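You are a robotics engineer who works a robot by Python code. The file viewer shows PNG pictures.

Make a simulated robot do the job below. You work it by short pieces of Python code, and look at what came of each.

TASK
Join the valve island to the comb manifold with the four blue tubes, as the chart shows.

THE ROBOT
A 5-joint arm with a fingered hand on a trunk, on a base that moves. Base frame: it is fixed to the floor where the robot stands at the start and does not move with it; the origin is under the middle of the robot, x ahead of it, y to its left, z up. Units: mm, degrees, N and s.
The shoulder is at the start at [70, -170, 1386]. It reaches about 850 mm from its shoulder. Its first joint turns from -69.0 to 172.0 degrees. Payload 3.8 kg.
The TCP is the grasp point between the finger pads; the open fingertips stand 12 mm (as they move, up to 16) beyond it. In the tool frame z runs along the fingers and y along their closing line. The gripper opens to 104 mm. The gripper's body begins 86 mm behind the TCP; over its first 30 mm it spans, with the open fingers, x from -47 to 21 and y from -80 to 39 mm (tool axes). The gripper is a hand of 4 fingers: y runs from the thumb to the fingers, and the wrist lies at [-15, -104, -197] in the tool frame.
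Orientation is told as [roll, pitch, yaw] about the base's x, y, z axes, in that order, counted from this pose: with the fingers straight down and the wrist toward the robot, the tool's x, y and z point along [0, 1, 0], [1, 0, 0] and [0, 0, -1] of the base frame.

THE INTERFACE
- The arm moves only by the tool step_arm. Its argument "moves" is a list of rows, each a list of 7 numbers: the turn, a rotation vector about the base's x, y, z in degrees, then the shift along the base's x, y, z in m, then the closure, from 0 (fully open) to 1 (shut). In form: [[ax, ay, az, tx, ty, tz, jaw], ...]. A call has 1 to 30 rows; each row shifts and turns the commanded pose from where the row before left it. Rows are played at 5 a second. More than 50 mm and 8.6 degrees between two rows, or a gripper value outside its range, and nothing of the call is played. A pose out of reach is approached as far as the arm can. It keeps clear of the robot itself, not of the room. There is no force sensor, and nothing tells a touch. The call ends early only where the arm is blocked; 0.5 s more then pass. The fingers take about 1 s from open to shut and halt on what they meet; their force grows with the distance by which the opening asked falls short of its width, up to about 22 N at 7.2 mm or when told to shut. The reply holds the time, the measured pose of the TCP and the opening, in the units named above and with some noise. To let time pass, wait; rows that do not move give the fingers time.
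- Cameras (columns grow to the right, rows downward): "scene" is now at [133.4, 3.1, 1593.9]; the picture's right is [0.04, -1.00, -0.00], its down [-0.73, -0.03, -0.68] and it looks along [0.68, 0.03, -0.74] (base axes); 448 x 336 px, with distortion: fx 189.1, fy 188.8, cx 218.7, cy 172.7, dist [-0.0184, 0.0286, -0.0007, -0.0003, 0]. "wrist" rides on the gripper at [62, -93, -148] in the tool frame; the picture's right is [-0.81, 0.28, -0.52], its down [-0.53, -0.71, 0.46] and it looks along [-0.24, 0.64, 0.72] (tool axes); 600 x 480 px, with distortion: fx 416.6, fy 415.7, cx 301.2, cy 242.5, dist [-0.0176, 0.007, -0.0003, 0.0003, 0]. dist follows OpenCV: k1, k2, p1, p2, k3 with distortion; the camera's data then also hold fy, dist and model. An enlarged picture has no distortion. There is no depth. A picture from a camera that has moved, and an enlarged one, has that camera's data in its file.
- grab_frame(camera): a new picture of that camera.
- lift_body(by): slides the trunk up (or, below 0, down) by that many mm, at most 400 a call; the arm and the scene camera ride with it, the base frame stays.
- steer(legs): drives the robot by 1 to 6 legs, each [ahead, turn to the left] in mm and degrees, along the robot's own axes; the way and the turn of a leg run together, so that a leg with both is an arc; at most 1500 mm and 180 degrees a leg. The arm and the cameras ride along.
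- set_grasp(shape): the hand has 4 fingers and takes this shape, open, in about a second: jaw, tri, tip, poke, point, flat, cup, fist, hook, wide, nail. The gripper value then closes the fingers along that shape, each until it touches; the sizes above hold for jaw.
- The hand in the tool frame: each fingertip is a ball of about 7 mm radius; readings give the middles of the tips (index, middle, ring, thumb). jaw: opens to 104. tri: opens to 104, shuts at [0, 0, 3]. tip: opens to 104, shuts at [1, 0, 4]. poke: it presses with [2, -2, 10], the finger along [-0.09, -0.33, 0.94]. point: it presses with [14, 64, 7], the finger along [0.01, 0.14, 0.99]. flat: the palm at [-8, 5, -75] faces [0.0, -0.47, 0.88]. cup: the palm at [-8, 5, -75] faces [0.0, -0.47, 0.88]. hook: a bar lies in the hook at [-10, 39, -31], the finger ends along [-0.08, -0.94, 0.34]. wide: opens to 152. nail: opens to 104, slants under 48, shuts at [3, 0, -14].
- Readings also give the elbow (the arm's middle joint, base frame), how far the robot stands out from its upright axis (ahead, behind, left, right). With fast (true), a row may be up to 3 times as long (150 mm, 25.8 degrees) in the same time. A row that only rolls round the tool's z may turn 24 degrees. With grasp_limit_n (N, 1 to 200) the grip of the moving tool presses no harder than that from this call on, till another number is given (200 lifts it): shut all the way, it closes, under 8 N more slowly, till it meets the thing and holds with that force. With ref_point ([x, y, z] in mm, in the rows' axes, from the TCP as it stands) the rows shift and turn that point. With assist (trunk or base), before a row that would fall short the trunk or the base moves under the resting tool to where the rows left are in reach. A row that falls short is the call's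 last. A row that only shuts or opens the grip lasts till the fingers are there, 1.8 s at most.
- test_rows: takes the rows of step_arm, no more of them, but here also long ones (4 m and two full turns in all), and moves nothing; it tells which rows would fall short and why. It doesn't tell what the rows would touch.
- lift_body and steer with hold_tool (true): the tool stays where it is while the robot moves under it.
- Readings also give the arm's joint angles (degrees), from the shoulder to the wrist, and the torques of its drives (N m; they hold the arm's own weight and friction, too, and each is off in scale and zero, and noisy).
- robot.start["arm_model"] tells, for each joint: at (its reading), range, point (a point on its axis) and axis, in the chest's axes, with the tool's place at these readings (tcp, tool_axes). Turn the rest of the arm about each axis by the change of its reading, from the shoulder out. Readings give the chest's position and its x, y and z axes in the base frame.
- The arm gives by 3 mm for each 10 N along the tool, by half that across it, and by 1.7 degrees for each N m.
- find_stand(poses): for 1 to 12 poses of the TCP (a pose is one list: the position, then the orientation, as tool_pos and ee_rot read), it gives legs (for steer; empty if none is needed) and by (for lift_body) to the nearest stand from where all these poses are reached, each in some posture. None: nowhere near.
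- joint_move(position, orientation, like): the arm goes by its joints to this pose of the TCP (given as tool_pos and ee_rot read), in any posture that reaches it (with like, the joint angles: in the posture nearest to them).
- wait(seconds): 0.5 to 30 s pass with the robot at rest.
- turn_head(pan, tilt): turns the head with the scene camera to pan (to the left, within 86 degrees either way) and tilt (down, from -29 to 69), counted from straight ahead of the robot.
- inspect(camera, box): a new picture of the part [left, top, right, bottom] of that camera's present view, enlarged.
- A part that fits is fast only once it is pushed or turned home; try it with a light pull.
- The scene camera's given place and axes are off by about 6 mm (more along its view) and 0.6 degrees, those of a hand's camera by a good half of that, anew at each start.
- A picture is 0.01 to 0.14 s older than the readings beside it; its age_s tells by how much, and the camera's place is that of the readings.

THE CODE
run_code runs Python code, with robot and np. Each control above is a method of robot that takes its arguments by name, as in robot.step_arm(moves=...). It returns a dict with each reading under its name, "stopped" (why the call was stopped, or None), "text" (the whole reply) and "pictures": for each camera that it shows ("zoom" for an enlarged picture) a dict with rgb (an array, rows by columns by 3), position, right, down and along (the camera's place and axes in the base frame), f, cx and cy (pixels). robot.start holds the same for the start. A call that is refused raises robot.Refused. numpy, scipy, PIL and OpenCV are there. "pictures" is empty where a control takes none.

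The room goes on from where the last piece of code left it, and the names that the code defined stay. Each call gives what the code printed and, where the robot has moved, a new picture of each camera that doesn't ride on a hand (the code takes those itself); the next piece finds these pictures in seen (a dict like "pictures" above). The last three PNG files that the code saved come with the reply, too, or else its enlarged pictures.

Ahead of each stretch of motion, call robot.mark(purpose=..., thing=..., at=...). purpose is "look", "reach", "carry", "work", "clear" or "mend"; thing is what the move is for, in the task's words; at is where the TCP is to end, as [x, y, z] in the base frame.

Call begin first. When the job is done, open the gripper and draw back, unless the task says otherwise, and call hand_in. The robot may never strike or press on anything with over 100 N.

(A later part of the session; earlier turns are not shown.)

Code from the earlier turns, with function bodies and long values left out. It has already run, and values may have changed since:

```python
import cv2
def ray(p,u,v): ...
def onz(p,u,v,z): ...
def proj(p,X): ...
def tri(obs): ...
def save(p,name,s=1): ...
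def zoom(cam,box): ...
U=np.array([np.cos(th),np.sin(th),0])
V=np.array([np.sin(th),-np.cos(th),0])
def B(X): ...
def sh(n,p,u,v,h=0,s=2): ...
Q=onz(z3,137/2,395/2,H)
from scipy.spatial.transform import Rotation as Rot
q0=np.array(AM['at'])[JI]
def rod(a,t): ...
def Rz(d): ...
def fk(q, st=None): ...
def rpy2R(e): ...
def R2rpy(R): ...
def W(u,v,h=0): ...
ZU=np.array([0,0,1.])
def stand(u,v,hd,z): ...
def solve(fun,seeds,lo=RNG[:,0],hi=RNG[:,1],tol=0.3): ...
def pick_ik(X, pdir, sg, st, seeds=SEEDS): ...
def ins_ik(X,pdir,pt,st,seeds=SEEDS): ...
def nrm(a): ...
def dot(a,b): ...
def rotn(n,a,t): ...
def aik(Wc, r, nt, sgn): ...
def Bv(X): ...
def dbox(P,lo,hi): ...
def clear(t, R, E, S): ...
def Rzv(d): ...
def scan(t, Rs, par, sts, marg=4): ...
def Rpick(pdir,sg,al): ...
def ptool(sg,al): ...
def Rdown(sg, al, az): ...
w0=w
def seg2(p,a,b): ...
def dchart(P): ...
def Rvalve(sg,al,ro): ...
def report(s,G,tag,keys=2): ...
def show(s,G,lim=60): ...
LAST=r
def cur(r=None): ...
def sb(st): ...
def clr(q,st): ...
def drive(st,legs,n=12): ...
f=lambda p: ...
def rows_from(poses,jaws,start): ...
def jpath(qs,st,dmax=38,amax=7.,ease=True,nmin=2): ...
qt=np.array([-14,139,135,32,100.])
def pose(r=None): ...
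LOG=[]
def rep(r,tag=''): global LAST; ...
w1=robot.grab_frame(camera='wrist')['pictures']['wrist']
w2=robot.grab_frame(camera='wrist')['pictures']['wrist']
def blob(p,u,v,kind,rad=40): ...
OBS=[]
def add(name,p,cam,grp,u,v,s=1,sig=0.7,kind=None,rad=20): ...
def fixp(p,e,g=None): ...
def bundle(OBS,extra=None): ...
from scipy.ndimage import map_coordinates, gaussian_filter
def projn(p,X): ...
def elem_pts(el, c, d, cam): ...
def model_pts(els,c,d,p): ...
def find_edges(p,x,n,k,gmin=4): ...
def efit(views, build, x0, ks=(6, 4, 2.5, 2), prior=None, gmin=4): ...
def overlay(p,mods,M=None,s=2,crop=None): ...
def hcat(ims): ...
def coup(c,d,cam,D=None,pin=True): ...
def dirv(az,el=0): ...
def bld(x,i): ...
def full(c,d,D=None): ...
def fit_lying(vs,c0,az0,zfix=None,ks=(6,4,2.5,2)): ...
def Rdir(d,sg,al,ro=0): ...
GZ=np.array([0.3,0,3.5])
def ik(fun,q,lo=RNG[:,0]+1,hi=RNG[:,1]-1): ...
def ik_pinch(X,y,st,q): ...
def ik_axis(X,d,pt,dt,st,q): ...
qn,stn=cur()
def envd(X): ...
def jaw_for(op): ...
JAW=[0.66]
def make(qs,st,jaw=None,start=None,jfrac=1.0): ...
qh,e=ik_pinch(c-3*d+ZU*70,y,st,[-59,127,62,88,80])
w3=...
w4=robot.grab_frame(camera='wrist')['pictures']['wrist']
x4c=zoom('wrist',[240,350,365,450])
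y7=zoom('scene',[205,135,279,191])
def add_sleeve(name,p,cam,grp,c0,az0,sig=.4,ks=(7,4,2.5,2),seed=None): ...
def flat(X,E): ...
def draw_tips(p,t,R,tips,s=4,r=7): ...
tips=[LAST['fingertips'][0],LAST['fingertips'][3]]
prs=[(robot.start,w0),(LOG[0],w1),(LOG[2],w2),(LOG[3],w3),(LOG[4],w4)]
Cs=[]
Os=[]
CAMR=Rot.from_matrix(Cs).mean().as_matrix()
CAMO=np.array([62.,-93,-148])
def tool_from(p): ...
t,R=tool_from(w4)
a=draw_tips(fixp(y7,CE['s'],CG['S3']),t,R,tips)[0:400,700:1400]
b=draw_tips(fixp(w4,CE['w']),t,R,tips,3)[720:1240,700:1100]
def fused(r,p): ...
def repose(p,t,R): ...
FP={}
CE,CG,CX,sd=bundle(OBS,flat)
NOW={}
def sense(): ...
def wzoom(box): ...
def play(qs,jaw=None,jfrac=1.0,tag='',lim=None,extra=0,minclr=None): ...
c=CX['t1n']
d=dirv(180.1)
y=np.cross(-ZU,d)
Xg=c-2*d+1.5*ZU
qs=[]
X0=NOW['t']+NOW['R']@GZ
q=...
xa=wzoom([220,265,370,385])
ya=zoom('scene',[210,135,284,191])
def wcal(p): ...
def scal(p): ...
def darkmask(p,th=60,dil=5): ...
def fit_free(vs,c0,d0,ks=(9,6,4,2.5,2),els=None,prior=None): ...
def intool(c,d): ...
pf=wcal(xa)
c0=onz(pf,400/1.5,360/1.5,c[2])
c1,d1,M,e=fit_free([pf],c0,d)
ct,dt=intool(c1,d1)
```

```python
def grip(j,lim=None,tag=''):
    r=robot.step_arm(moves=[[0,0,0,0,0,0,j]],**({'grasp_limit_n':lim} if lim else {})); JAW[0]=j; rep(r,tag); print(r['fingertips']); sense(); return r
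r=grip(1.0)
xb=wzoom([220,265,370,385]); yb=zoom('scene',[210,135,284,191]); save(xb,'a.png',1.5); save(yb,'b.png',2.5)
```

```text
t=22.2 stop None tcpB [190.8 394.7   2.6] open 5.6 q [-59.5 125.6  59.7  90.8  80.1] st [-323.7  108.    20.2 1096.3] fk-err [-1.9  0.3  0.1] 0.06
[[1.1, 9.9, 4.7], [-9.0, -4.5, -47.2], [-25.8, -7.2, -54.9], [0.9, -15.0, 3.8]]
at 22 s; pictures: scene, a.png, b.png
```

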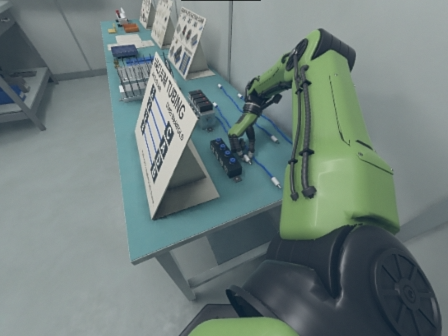

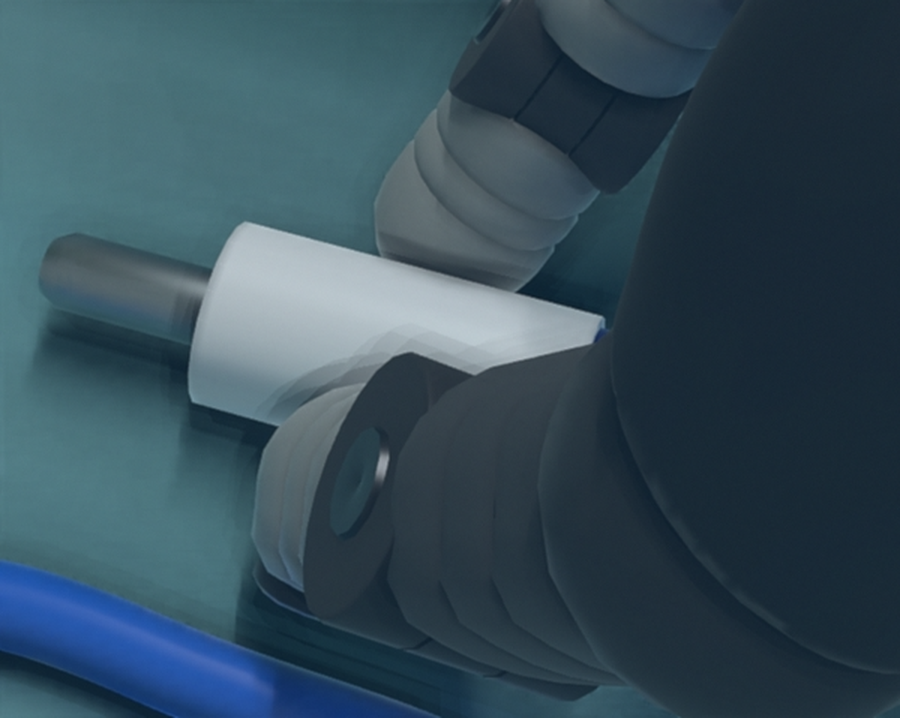

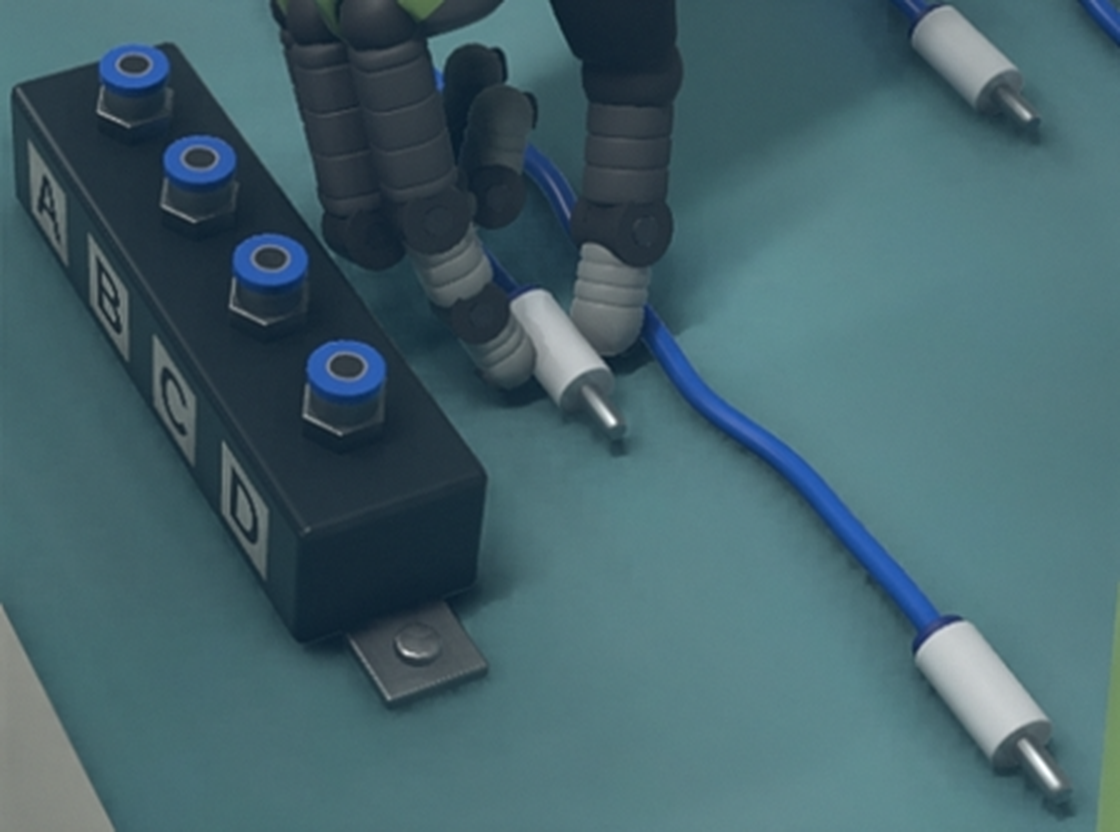

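```python
def held_els(): return [('side',7,-13,13,16,(1,-1)),('rim',7,14,-80,80,13),('rim',7,-14,-80,0,4),('rim',7,-14,0,80,4),('side',3,16,26,8)]
def fit_held(p,ct,dt,ks=(12,8,5,3,2),showfile='a.png',extra=[]):
    pf=wcal(p); pf['ks']=1.3; pf['mask']=HMASK(pf) if 'HMASK' in globals() else None
    c,d,M,e=fit_free([pf]+extra,NOW['t']+NOW['R']@ct,NOW['R']@dt,ks,els=None)
    ct,dt=intool(c,d); print('held: centre',np.round(ct,2).tolist(),'axis',np.round(dt,3).tolist(),'al %.1f'%np.degrees(np.arctan2(dt[2],abs(dt[0]))),'e %.2f'%e,'n',M[0][1].sum())
    if showfile: save(overlay(pf,[full(c,d)],M[0],1.5),showfile)
    return ct,dt
ct,dt=fit_held(xb,ct,dt)
PORT={n:CX[n].copy() for n in 'ABCD'}
st=NOW['st']; q=NOW['q']; tipt=ct+28*dt
q1,e1=ik_pinch(NOW['t']+NOW['R']@GZ+ZU*35,y,st,q)
q3,e3=ik_axis(PORT['A']+ZU*32,-ZU,tipt,dt,st,[-31,103,82,68,0])
q4,e4=ik_axis(PORT['A']+ZU*14,-ZU,tipt,dt,st,q3)
dm=nrm(d-ZU); q2,e2=ik_axis(W(215,372,82),dm,tipt,dt,st,(q1+q3)/2)
print(e1,e2,e3,e4)
qs=jpath([q,q1,q2,q3,q4],st,dmax=25,amax=7)
for k in qs:
    t,R,P=fk(k,st); print(k,B(t+R@tipt),np.round(Bv(Q+R@dt),2).tolist(),clr(k,st))
```

```text
held: centre [2.3, 0.17, 6.17] axis [0.849, 0.011, 0.528] al 31.9 e 0.11 n 31
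1.9999999844630495e-06 4.043940321248682e-06 4.04394038255875e-06 4.043940382558775e-06
[-59.3 125.9  58.5  93.   81.3] [156.  393.9   8.9] [-1.0, -0.01, 0.02] [ 25.4  90.2 116.  116.8   9.8 436.7]
[-58.5 126.5  56.8  97.   83.3] [155.5 394.3  29.4] [-1.0, -0.01, 0.06] [ 43.   89.9 122.  115.9  19.  431.7]
[-54.5 125.7  57.1  97.4  82.1] [164.3 392.6  46.6] [-1.0, -0.0, -0.01] [ 65.7  85.3 130.5 115.9  32.3 435.5]
[-50.4 123.7  58.2  96.5  78.8] [171.4 392.4  55.8] [-0.99, 0.01, -0.11] [ 82.6  76.2 138.7 122.5  47.2 446.3]
[-46.6 121.8  59.4  95.5  75.2] [177.6 391.9  62.7] [-0.98, 0.01, -0.2] [ 95.2  67.5 145.8 129.8  61.2 457.7]
[-43.  119.8  60.7  94.5  71.4] [183.6 390.7  68.3] [-0.96, 0.02, -0.29] [105.1  59.7 151.9 136.7  72.5 468.6]
[-39.7 117.8  62.   93.4  67.4] [189.6 388.5  73. ] [-0.92, 0.01, -0.38] [111.2  53.2 156.9 144.6  80.1 478.7]
[-36.5 115.9  63.3  92.3  63.3] [195.8 385.5  77.1] [-0.88, 0.01, -0.47] [116.4  47.9 160.7 149.   86.6 487.5]
[-33.6 114.1  64.7  91.1  58.8] [202.3 381.6  80.3] [-0.83, 0.01, -0.56] [120.6  44.2 163.1 151.3  91.9 493. ]
[-31.2 112.5  66.   89.9  54. ] [208.9 376.9  82.4] [-0.77, 0.0, -0.64] [123.6  42.3 163.9 153.7  95.3 496.9]
[-29.5 111.3  67.5  88.6  48.5] [215.7 371.4  81.7] [-0.7, 0.0, -0.71] [123.9  43.2 161.9 155.3  95.3 498.9]
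[-28.6 110.6  68.7  87.5  42.4] [222.5 366.1  80. ] [-0.62, 0.01, -0.78] [123.6  45.8 158.5 152.8  93.8 499.3]
[-27.8 110.2  69.8  86.6  36.2] [229.4 361.1  79.5] [-0.54, 0.02, -0.84] [124.5  48.7 155.3 148.1  93.2 499.3]
[-27.2 109.9  70.8  85.8  29.9] [236.5 356.1  79.9] [-0.44, 0.03, -0.9] [126.1  51.7 152.4 143.7  92.9 499.2]
[-26.6 109.7  71.7  84.9  23.6] [243.5 350.7  80.6] [-0.35, 0.03, -0.94] [127.8  54.9 149.3 139.6  92.3 496.4]
[-26.2 109.4  72.7  83.9  17.1] [250.6 344.9  81.4] [-0.24, 0.03, -0.97] [129.2  58.3 145.5 135.7  88.8 492.1]
[-25.8 108.9  73.9  82.5  10.6] [257.8 338.3  81.3] [-0.14, 0.02, -0.99] [129.5  60.4 140.3 131.9  83.9 488. ]
[-25.5 108.1  75.6  80.2   3.9] [265.4 330.1  78.3] [-0.03, 0.01, -1.0] [124.5  58.  132.  127.2  75.  484. ]
[-26.5 107.   76.9  77.7   1.1] [267.8 327.2  65.3] [0.0, -0.0, -1.0] [109.8  55.7 123.6 122.9  60.1 483.5]
[-27.2 106.6  77.2  76.8   0.7] [267.5 327.5  58. ] [0.0, 0.0, -1.0] [102.7  55.  120.6 121.9  53.  484. ]
at 22 s; pictures: a.png
```

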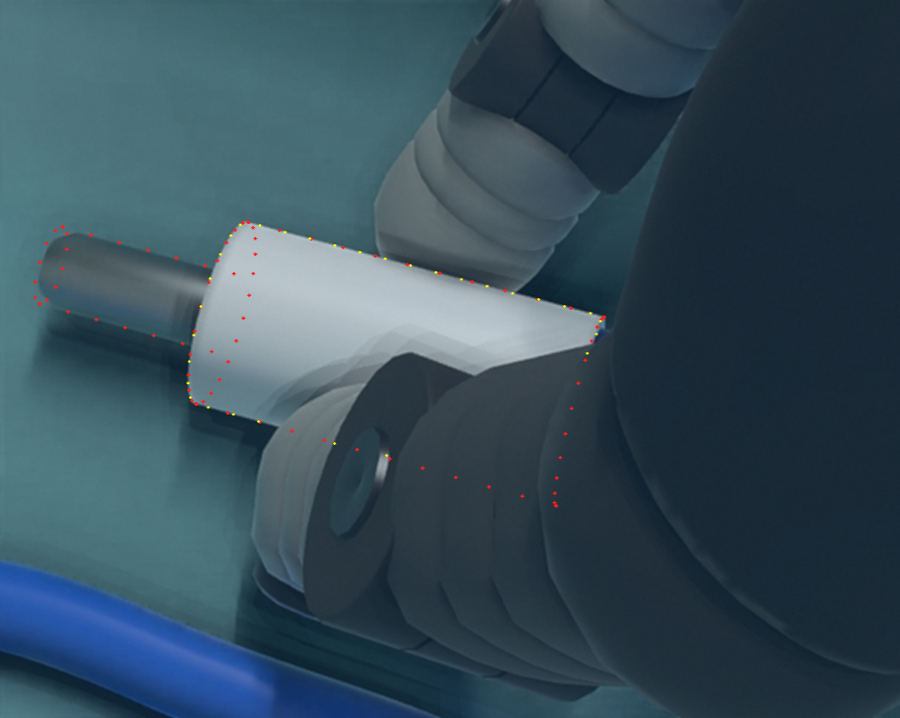

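```python
robot.mark(purpose='carry',thing='blue tube to comb port A',at=[float(x) for x in fk(q4,st)[0]])
r=play(qs); print(LAST['fingertips'])
xc=wzoom([140,230,370,414]); yc=zoom('scene',[190,105,264,161]); save(xc,'a.png',1.5); save(yc,'b.png',2.5); save(zoom('scene',[160,70,320,190]),'c.png',2.5)
```

```text
rows 20 clear [ 25.4  42.3 116.  115.9   9.8 431.7]
 t=26.6 stop None tcpB [265.5 331.   90.4] open 5.6 q [-27.  106.5  77.5  76.6   0.6] st [-323.3  108.2   20.2 1096.3] fk-err [-1.   1.5  1.2] 0.18
   off target (B) [ 0.3 -0.6  0. ]
[[0.4, 9.5, 3.7], [-8.3, -2.3, -58.8], [-25.6, -4.1, -65.2], [1.6, -12.2, 2.8]]
at 27 s; pictures: scene, a.png, b.png, c.png
```

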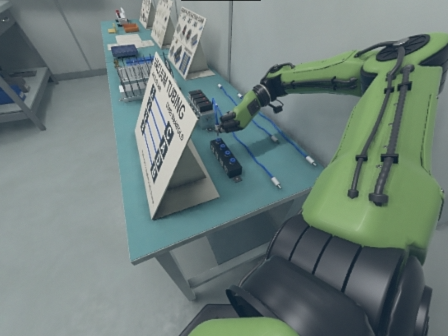

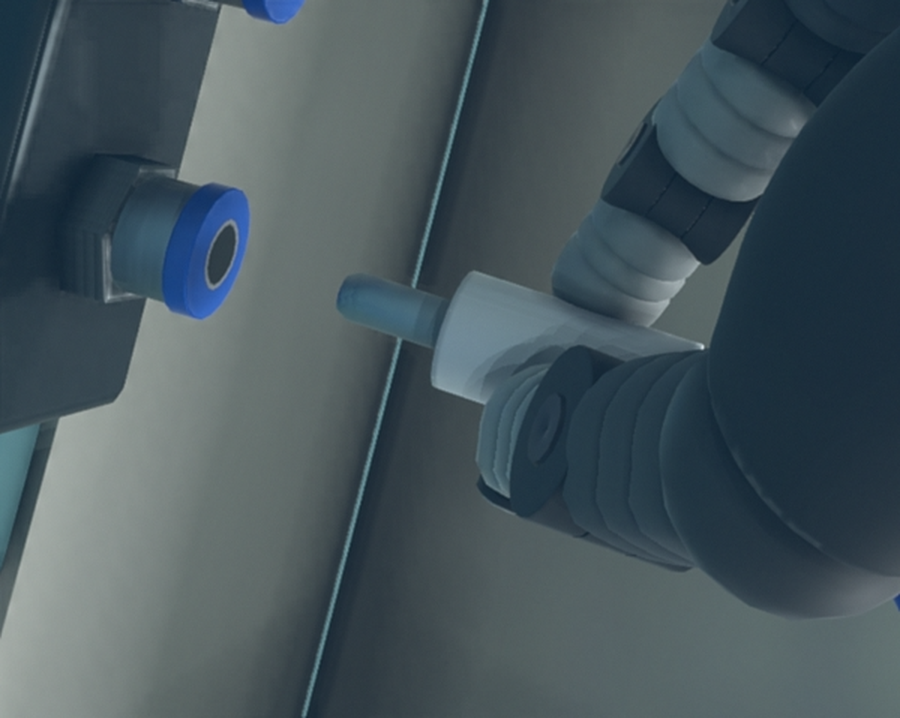

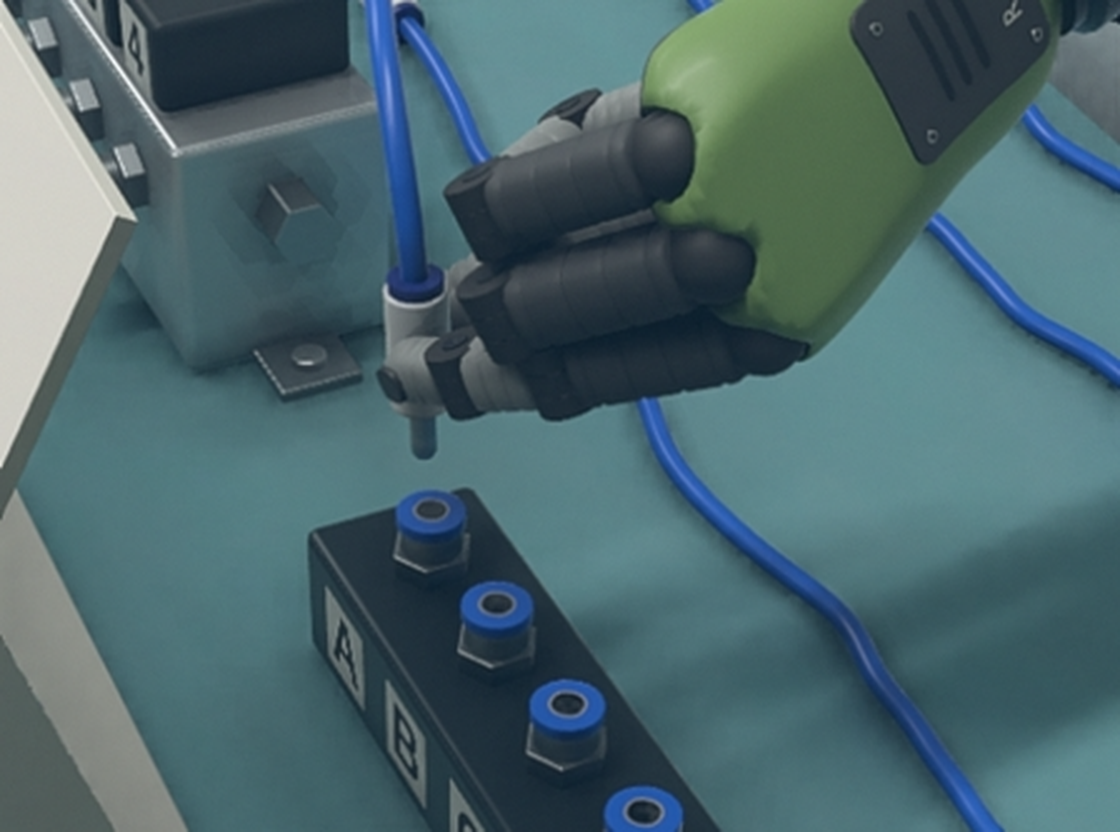

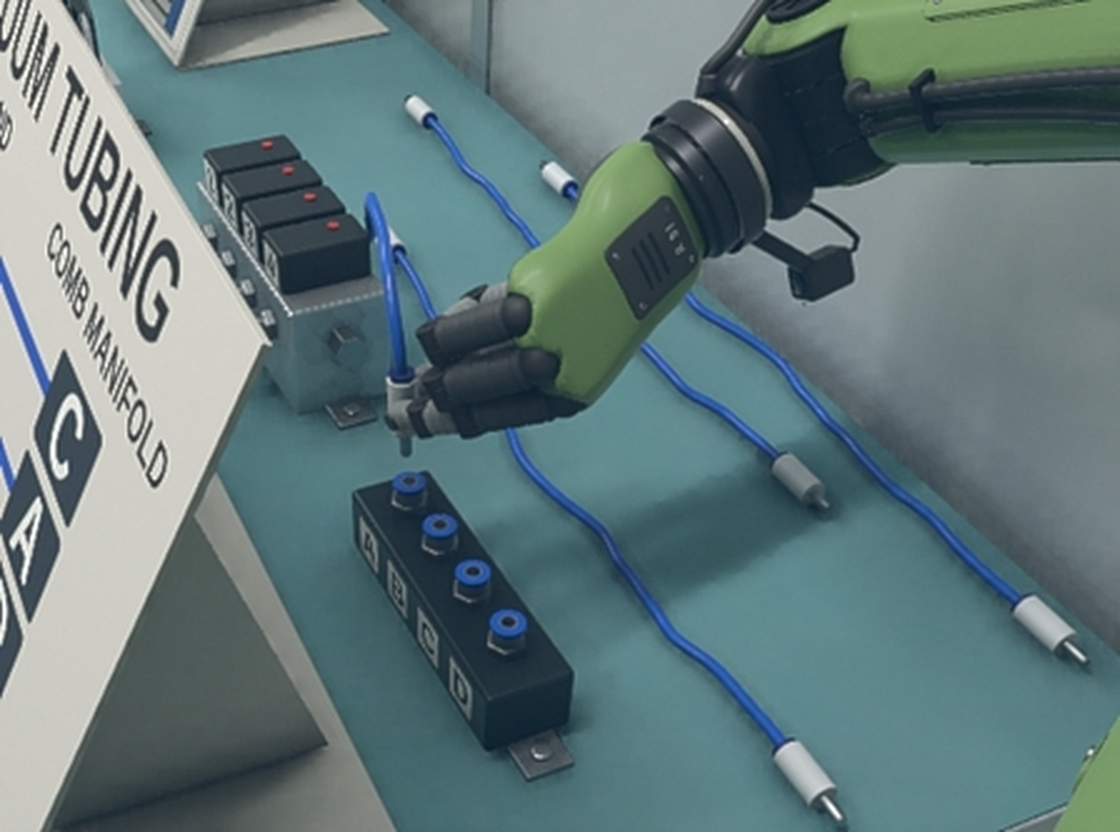

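```python
THUMB=np.array([(258,420),(259,338),(267,327),(279,319),(288,314),(299,318),(318,315),(325,295),(350,255),(600,255),(600,480),(258,480)],float)
def HMASK(p):
    w=NOW['w']; x=(THUMB[:,0]-w['cx'])/w['f']; y_=(THUMB[:,1]-w['cy'])/w['fy']
    m=np.zeros(p['rgb'].shape[:2],np.uint8); cv2.fillPoly(m,[np.c_[x*p['f']+p['cx'],y_*p['f']+p['cy']].round().astype(np.int32)],1); return m>0
def centroid(p,u,v,kind,rad): return blob(p,u,v,kind,rad)
PD=dict(R=8.,T=3.,rh=3.2,rr=3.9)
def port_els(P,n,cam,D=PD):
    return [('rim',D['R'],0,95,265,15),('rim',D['R'],-D['T'],-85,85,15),('rim',D['rr'],0,0,340,18)]
pf=wcal(xc); 
P0=tri([(pf,222/1.5,254/1.5),(scal(yc),431/2.5,510/2.5)]); print(B(P0[0]),P0[1],B(PORT['A']))
def bld(x,i): return port_els(x[:3],ZU,pf['position'],dict(R=x[3],T=x[4],rr=x[5])),x[:3],ZU
Pw=onz(pf,222/1.5,254/1.5,P0[0][2]); dep=(Pw-pf['position'])@pf['along']
x,M,e=efit([pf],bld,np.r_[Pw,8,3,3.9],ks=(5,3,2,1.5),prior=lambda x:[((x[:3]-pf['position'])@pf['along']-dep)*5]); print(B(x[:3]),np.round(x[3:],2).tolist(),e,dep)
ct,dt=fit_held(xc,ct,dt,showfile=None)
cw=NOW['t']+NOW['R']@ct; dw=NOW['R']@dt; print('tip',B(cw+28*dw),'dir',np.round(Bv(Q+dw),3).tolist())
save(overlay(pf,[bld(x,0),full(cw,dw)],M[0],2),'a.png')
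save(overlay(scal(yc),[full(cw,dw),(port_els(0,0,0),x[:3],ZU)],None,6)[500:1400,700:1400],'b.png')
```

```text
[266.3 327.6  42.9] [1.3, 1.3] [267.5 327.5  44. ]
[265.1 330.2  42.7] [7.53, 3.42, 3.44] 0.5225710086253565 189.13763649466776
held: centre [3.19, -0.11, 5.45] axis [0.872, 0.048, 0.487] al 29.2 e 0.10 n 23
tip [265.8 328.1  57.7] dir [-0.056, 0.011, -0.998]
at 27 s; pictures: a.png, b.png
```

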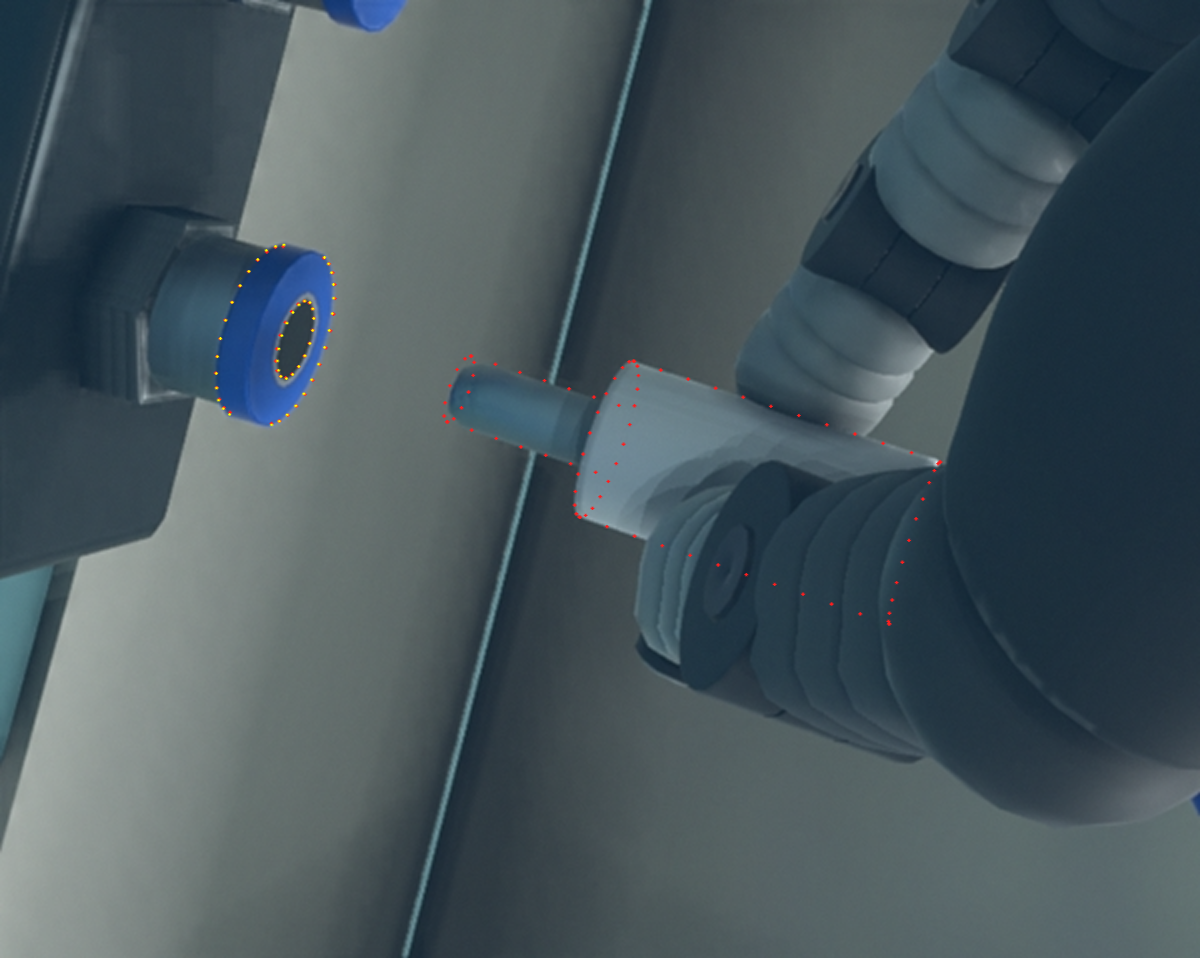

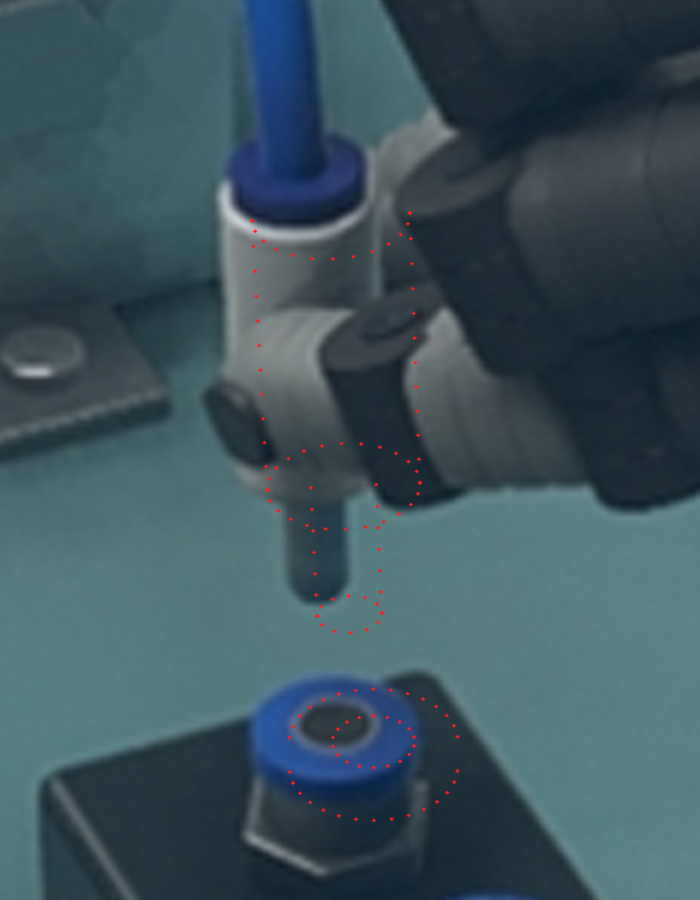

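```python
PD.update(R=7.5,T=3.4,rr=3.44)
def joint_fit(pw,ps,ct,dt,P0,n,ks=(10,6,4,2.5,2),sc_els=None,off0=None,show=True,wport=None):
    pw=wcal(pw); pw['mask']=HMASK(pw); pw2=dict(pw); pw2['mask']=pw['mask']
    c0=NOW['t']+NOW['R']@ct; d0=NOW['R']@dt
    c0,d0,M,e=fit_free([dict(pw,ks=1.3)],c0,d0,ks)
    def pe(P,cam):
        cs=nrm(cam-P)@n
        if cs>0.15: return [('rim',PD['R'],0,95,265,15),('rim',PD['R'],-PD['T'],-85,85,15),('rim',PD['rr'],0,0,340,18)]
        return [('rim',PD['R'],0,-85,85,15),('rim',PD['R'],-PD['T'],-85,85,15),('side',PD['R'],-2.6,-.6,4)]
    wp=wport or pe(P0,pw['position'])
    x,M2,e2=efit([pw2],lambda x,i:(wp,x,n),P0,ks=(16,10,6,3,2)); Pw=x
    out=dict(c=c0,d=d0,P=Pw,tip=c0+28*d0)
    print('wrist only: tip-port (B)',Bv(Q+out['tip']-Pw).round(2).tolist(),'axis',np.round(Bv(Q+d0),3).tolist(),'port',B(Pw),'e %.2f %.2f'%(e,e2))
    ims=[overlay(pw,[(wp,Pw,n),full(c0,d0)],M2[0],1.5)]
    if ps is not None:
        ps=scal(ps); sp=pe(Pw,ps['position']); R_,D_=ps['right'],ps['down']
        x,M3,e3=efit([ps],lambda x,i:(sp,Pw+R_*x[0]+D_*x[1],n),off0 if off0 is not None else [0,0],ks=(5,3,2,1.5)); oP=x
        se=sc_els or [('side',3,17,26,6),('rim',2.6,27.6,-60,60,5)]
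        x,M4,e4=efit([ps],lambda x,i:(se,c0+R_*x[0]+D_*x[1],d0),oP,ks=(3,2,1.5,1.5),gmin=2); oC=x
        print('scene offsets: port',oP.round(2).tolist(),'pin',oC.round(2).tolist(),'e %.2f %.2f'%(e3,e4))
        # depth error along the wrist's ray that explains the difference
        ry=nrm(Pw-pw['position']); g=np.array([ry@R_,ry@D_]); w=np.array([1,.3]); k=((oP-oC)*w)@g/((g*w)@g); out['k']=k; out['Pj']=Pw+ry*k*0.7; print('depth shift of port %.2f'%k,'joint tip-port',Bv(Q+out['tip']-out['Pj']).round(2).tolist())
        ims.append(overlay(ps,[(se,c0+R_*oC[0]+D_*oC[1],d0),(sp,Pw+R_*oP[0]+D_*oP[1],n)],None,8,718)[:,150:568]); out['off']=oP
    else: out['Pj']=Pw
    if show: save(hcat(ims),'a.png')
    out['ct'],out['dt']=intool(c0,d0); return out
J=joint_fit(xc,yc,ct,dt,x[:3],ZU,off0=[-3.5,-1.5])
```

```text
wrist only: tip-port (B) [0.82, -2.9, 14.66] axis [-0.056, 0.012, -0.998] port [264.9 331.   43.1] e 0.10 0.57
scene offsets: port [-4.46, -1.16] pin [-2.86, -2.32] e 0.33 0.35
depth shift of port 1.85 joint tip-port [0.64, -1.72, 15.15]
at 27 s; pictures: a.png
```

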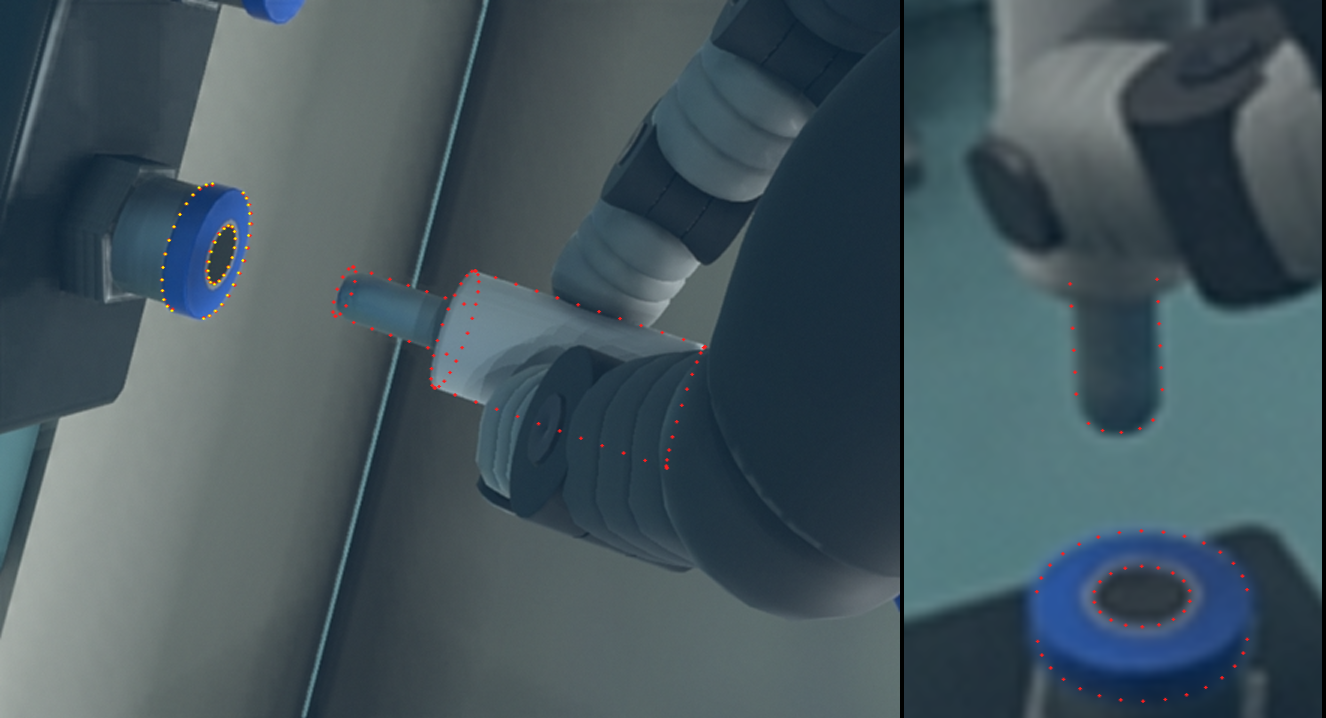

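```python
PD.update(R=7.58,rr=3.48)
def line(P,n,ct,dt,heights,first=None):
    # pin tip along the port's axis n; heights over the collar
    q=NOW['q']; st=NOW['st']; tipt=ct+28*dt; qs=[]
    tip0=NOW['t']+NOW['R']@tipt; d0=NOW['R']@dt; lat=(tip0-P)-n*((tip0-P)@n)
    # keep the deltas true to the fused pose
    tf,Rf,_=fk(q,st); dtf=Rf.T@NOW['R']@dt; tpf=Rf.T@(tip0-tf)
    for i,h in enumerate(heights):
        w=1. if first is None else min(1,(i+1)/first)
        q,e=ik_axis(P+n*h+lat*(1-w),nrm(-n*w+d0*(1-w)),tpf,dtf,st,q); qs.append(q)
        if e>0.1: print('ik err',e)
    return qs
ct,dt=J['ct'],J['dt']; ry=nrm(J['P']-wcal(xc)['position']); Pj=J['P']+ry*J['k']
r=play(line(Pj,ZU,ct,dt,[12,7,4,2.5],first=2))
xc=wzoom([160,245,360,405]); yc=zoom('scene',[190,105,264,161])
J=joint_fit(xc,yc,ct,dt,Pj,ZU,off0=[-3,-1.5])
```

```text
rows 4 clear [ 86.8  52.1 116.7 122.   37.6 484.8]
 t=28.4 stop None tcpB [263.9 332.4  78.5] open 5.7 q [-28.6 105.3  77.6  76.4  -4.7] st [-323.4  108.2   20.2 1096.3] fk-err [-2.3  0.3 -0.5] 0.12
   off target (B) [-0.2 -0.2 -0.2]
wrist only: tip-port (B) [-0.42, 3.61, -0.1] axis [-0.015, 0.254, -0.967] port [265.7 330.5  43.2] e 0.39 0.33
scene offsets: port [-3.56, -0.78] pin [-5.15, 0.06] e 0.29 0.57
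depth shift of port -1.75 joint tip-port [-0.25, 2.46, -0.47]
at 28 s; pictures: scene, a.png
```

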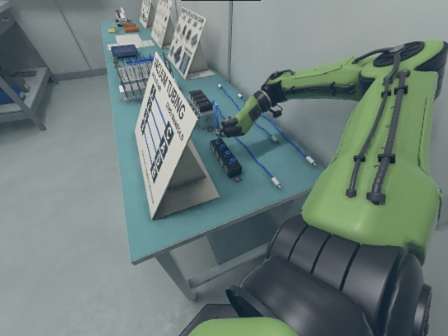

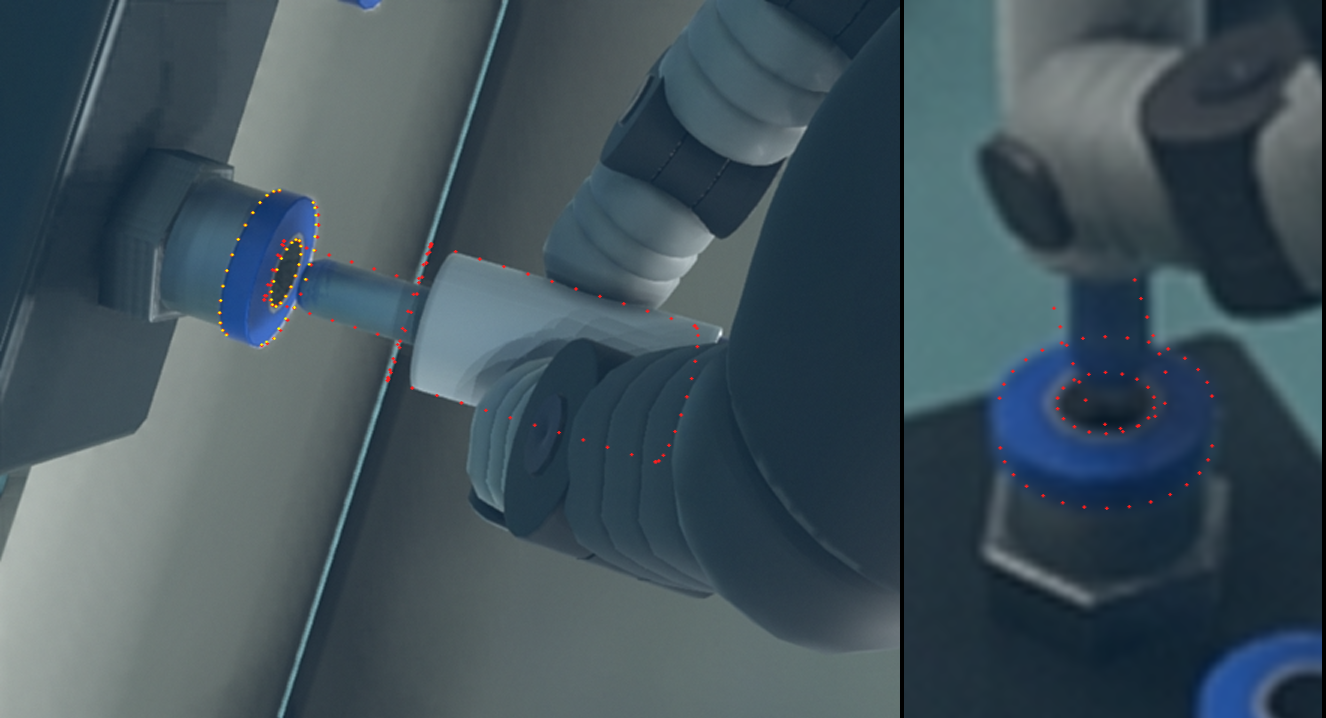

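```python
J=joint_fit(xc,yc,ct,dt,Pj,ZU,ks=(3,2.5,2),off0=[-3,-1.5],sc_els=[('side',3,18,23,8)]); print(J['ct'],J['dt'].round(3).tolist())
```

```text
wrist only: tip-port (B) [0.41, -0.79, 1.89] axis [0.032, 0.033, -0.999] port [265.7 330.5  43.2] e 0.12 0.33
numpy/_core/fromnumeric.py:3860: RuntimeWarning: Mean of empty slice.
  return _methods._mean(a, axis=axis, dtype=dtype,
numpy/_core/_methods.py:144: RuntimeWarning: invalid value encountered in scalar divide
  ret = ret.dtype.type(ret / rcount)
scene offsets: port [-3.56, -0.78] pin [-1.55, 38.46] e 0.29 nan
depth shift of port -3.06 joint tip-port [0.72, -2.81, 1.25]
[ 2.6 -0.1  5.6] [0.875, -0.001, 0.484]
at 28 s; pictures: a.png
```

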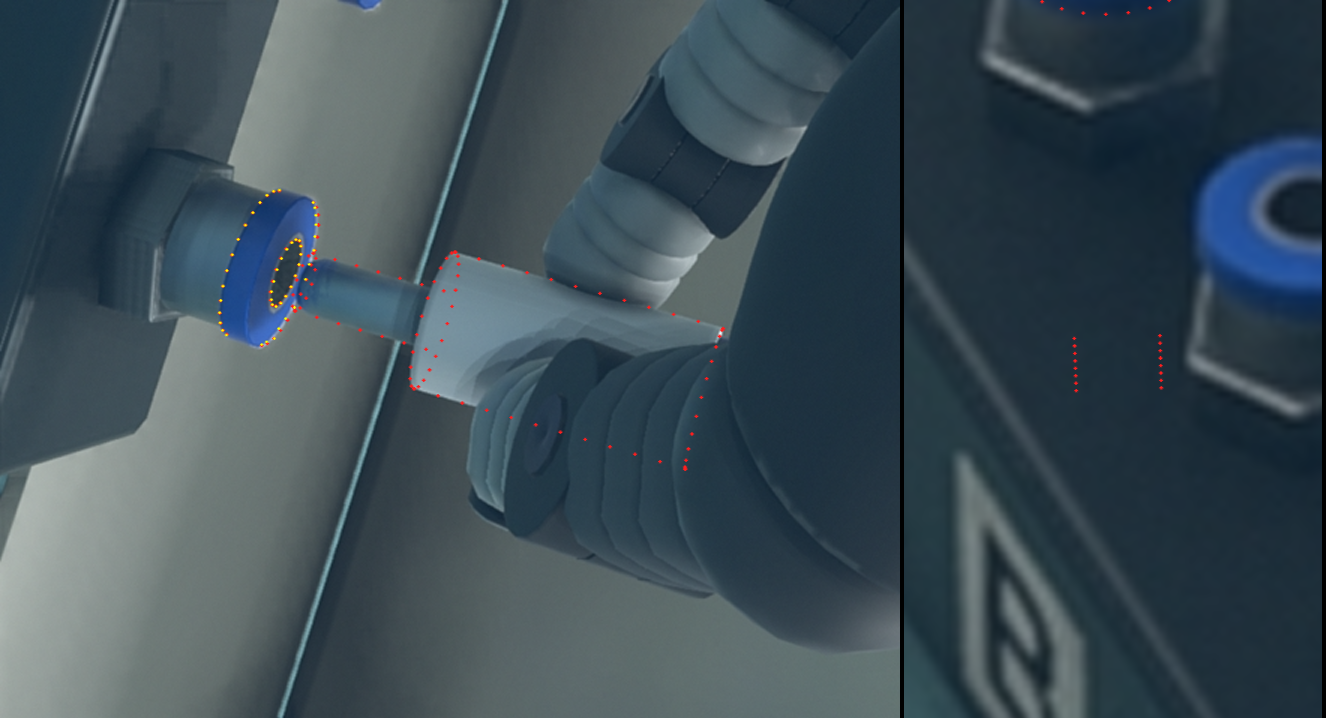

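```python
ct=(ct+J['ct'])/2; dt=nrm(dt+J['dt'])
tip=NOW['t']+NOW['R']@(ct+28*dt); Pj=tip-(0.2*U+0.5*V+2.2*ZU)
robot.mark(purpose='work',thing='press the coupling into comb port A',at=[float(x) for x in NOW['t']-16*ZU])
r=play(line(Pj,ZU,ct,dt,[1,-1,-3.5,-6],first=1)); print(LAST['fingertips'],LAST['joint torques'])
xc=wzoom([160,245,360,405]); yc=zoom('scene',[190,105,264,161])
def duo(xc,yc,X,name='a.png',sz=90):
    c=proj(scal(yc),X); x0,y0=int(max(c[0]-sz/2*.7,0)),int(max(c[1]-sz*.65,0))
    save(hcat([cv2.resize(xc['rgb'],None,fx=1.5,fy=1.5,interpolation=cv2.INTER_CUBIC),cv2.resize(yc['rgb'][y0:y0+sz,x0:x0+int(sz*.7)],None,fx=718/sz,fy=718/sz,interpolation=cv2.INTER_CUBIC)]),name)
duo(xc,yc,PORT['A'])
```

```text
rows 4 clear [ 76.9  48.6 112.4 123.2  29.8 487.5]
 t=29.7 stop None tcpB [263.2 331.4  70.4] open 5.2 q [-28.3 103.4  78.5  74.6  -3.9] st [-323.8  108.    20.2 1096.3] fk-err [-2.   0.1 -0.2] 0.10
   off target (B) [-0.1 -0.5  0.3]
[[2.6, 8.7, 3.4], [-8.3, -2.3, -58.8], [-25.6, -4.1, -65.2], [1.4, -13.1, 2.9]] [5.8, 13.92, 0.67, -0.8, 0.23, 0.09, 0.19]
at 30 s; pictures: scene, a.png
```

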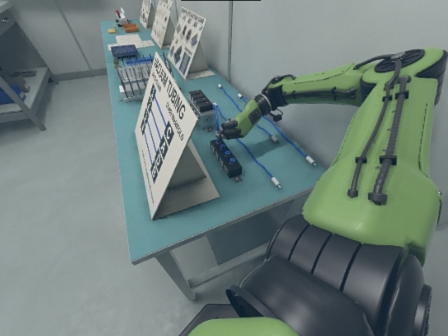

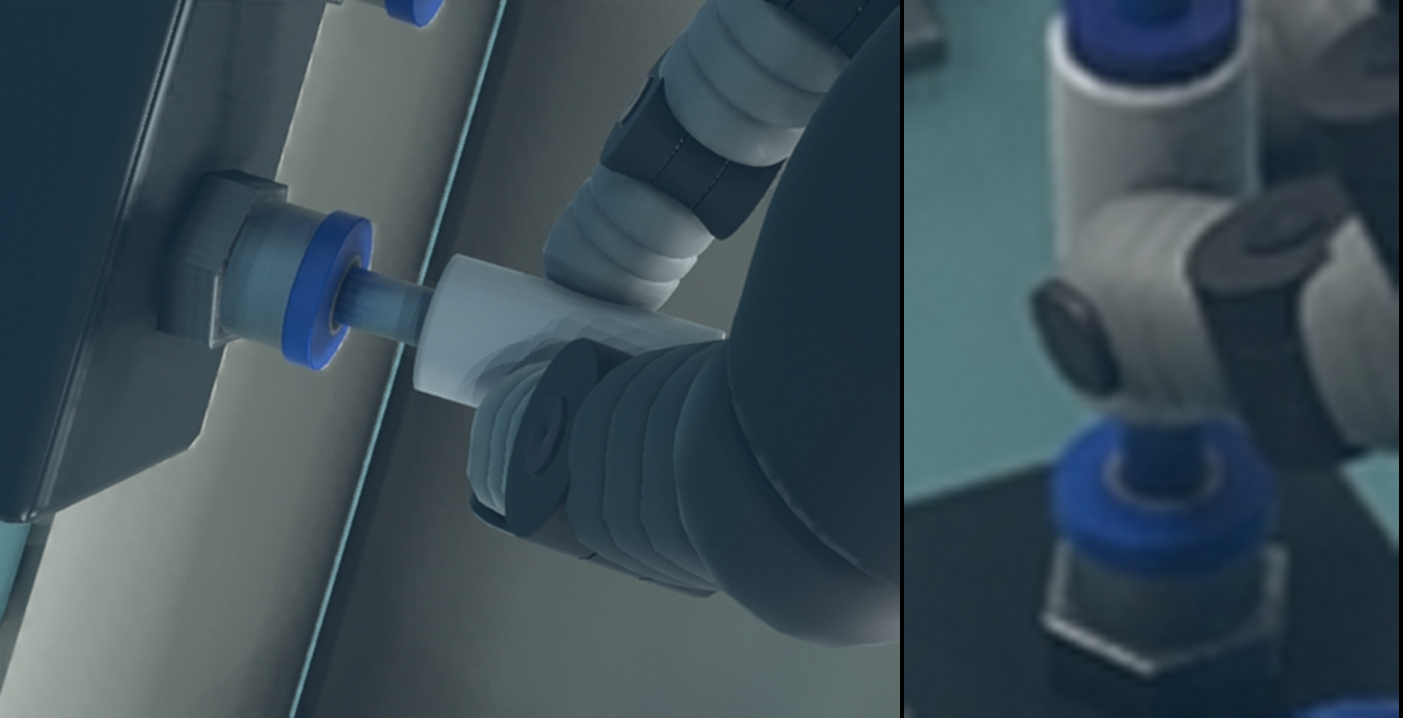

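```python
print([l['joint torques'] for l in LOG[-4:]])
def slide(vec,steps):
    # pure shift of the held coupling; keeps its axis
    q=NOW['q']; st=NOW['st']; tf,Rf,_=fk(q,st); qs=[]
    for s in steps:
        q,e=ik_axis(tf+Rf@ct+vec*s,Rf@dt,ct,dt,st,q); qs.append(q)
    return qs
def gap(xc,P0,n):
    pw=wcal(xc); pw['mask']=HMASK(pw)
    c0,d0,M,e=fit_free([dict(pw,ks=1.3)],NOW['t']+NOW['R']@ct,NOW['R']@dt,(8,5,3,2),prior=lambda c,d:(d-NOW['R']@dt)*20)
    wp=[('rim',PD['R'],0,-80,80,15),('rim',PD['R'],-PD['T'],-85,85,15),('side',PD['R'],-2.6,-.6,4)]
    f=lambda x:c0+d0*(14+x[0])+np.cross(d0,nrm(c0-pw['position']))*x[1]
    best=None
    for g in P0:
        x,M2,e2=efit([pw],lambda x,i:(wp,f(x),n),[g,0],ks=(6,4,2))
        sc=e2+(1-M2[0][1].mean())*3
        if best is None or sc<best[0]: best=(sc,x,M2)
    _,x,M2=best; a,b=intool(c0,d0)
    print('gap %.2f side %.2f'%tuple(x),'held',a.round(2).tolist(),b.round(3).tolist(),'e %.2f %.2f'%(e,best[0]))
    return x[0],overlay(pw,[(wp,f(x),n),full(c0,d0)],M2[0],1.5),a,b
g,im,_,_=gap(xc,[7,8,9,10],ZU)
r=play(slide(-ZU,[3,6,8.5,10.5,g+2.5])); print(LAST['fingertips'],LAST['joint torques'])
xc=wzoom([160,245,360,405]); yc=zoom('scene',[190,105,264,161]); duo(xc,yc,PORT['A'])
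g,im,_,_=gap(xc,[0,1,2,3,4],ZU); save(im,'b.png')
```

```text
[[9.52, 7.63, 0.78, -1.78, 0.19, 0.21, -0.05], [7.77, 14.44, 0.81, -0.79, 0.21, 0.21, 0.16], [7.04, 14.9, 0.81, -0.86, 0.22, 0.26, 0.13], [5.8, 13.92, 0.67, -0.8, 0.23, 0.09, 0.19]]
gap 10.23 side 0.17 held [2.17, -0.12, 5.78] [0.88, 0.007, 0.475] e 0.17 1.42
rows 5 clear [ 63.4  46.2 106.1 124.2  17.2 488.9]
 t=31.1 stop None tcpB [262.6 333.7  60.3] open 4.9 q [-29.2 102.6  79.1  72.7  -5. ] st [-324.2  110.    20.2 1097. ] fk-err [-1.1  0.4 -0.5] 0.06
   off target (B) [0.1 1.8 2.4]
[[0.7, 8.2, 3.9], [-8.3, -2.3, -58.8], [-25.6, -4.1, -65.2], [-0.2, -11.4, 2.4]] [3.67, 12.12, 0.7, -0.34, 0.23, -0.32, 0.4]
gap -0.52 side 0.22 held [4.13, -3.38, 0.66] [0.87, 0.021, 0.493] e 0.14 1.07
at 31 s; pictures: scene, a.png, b.png
```

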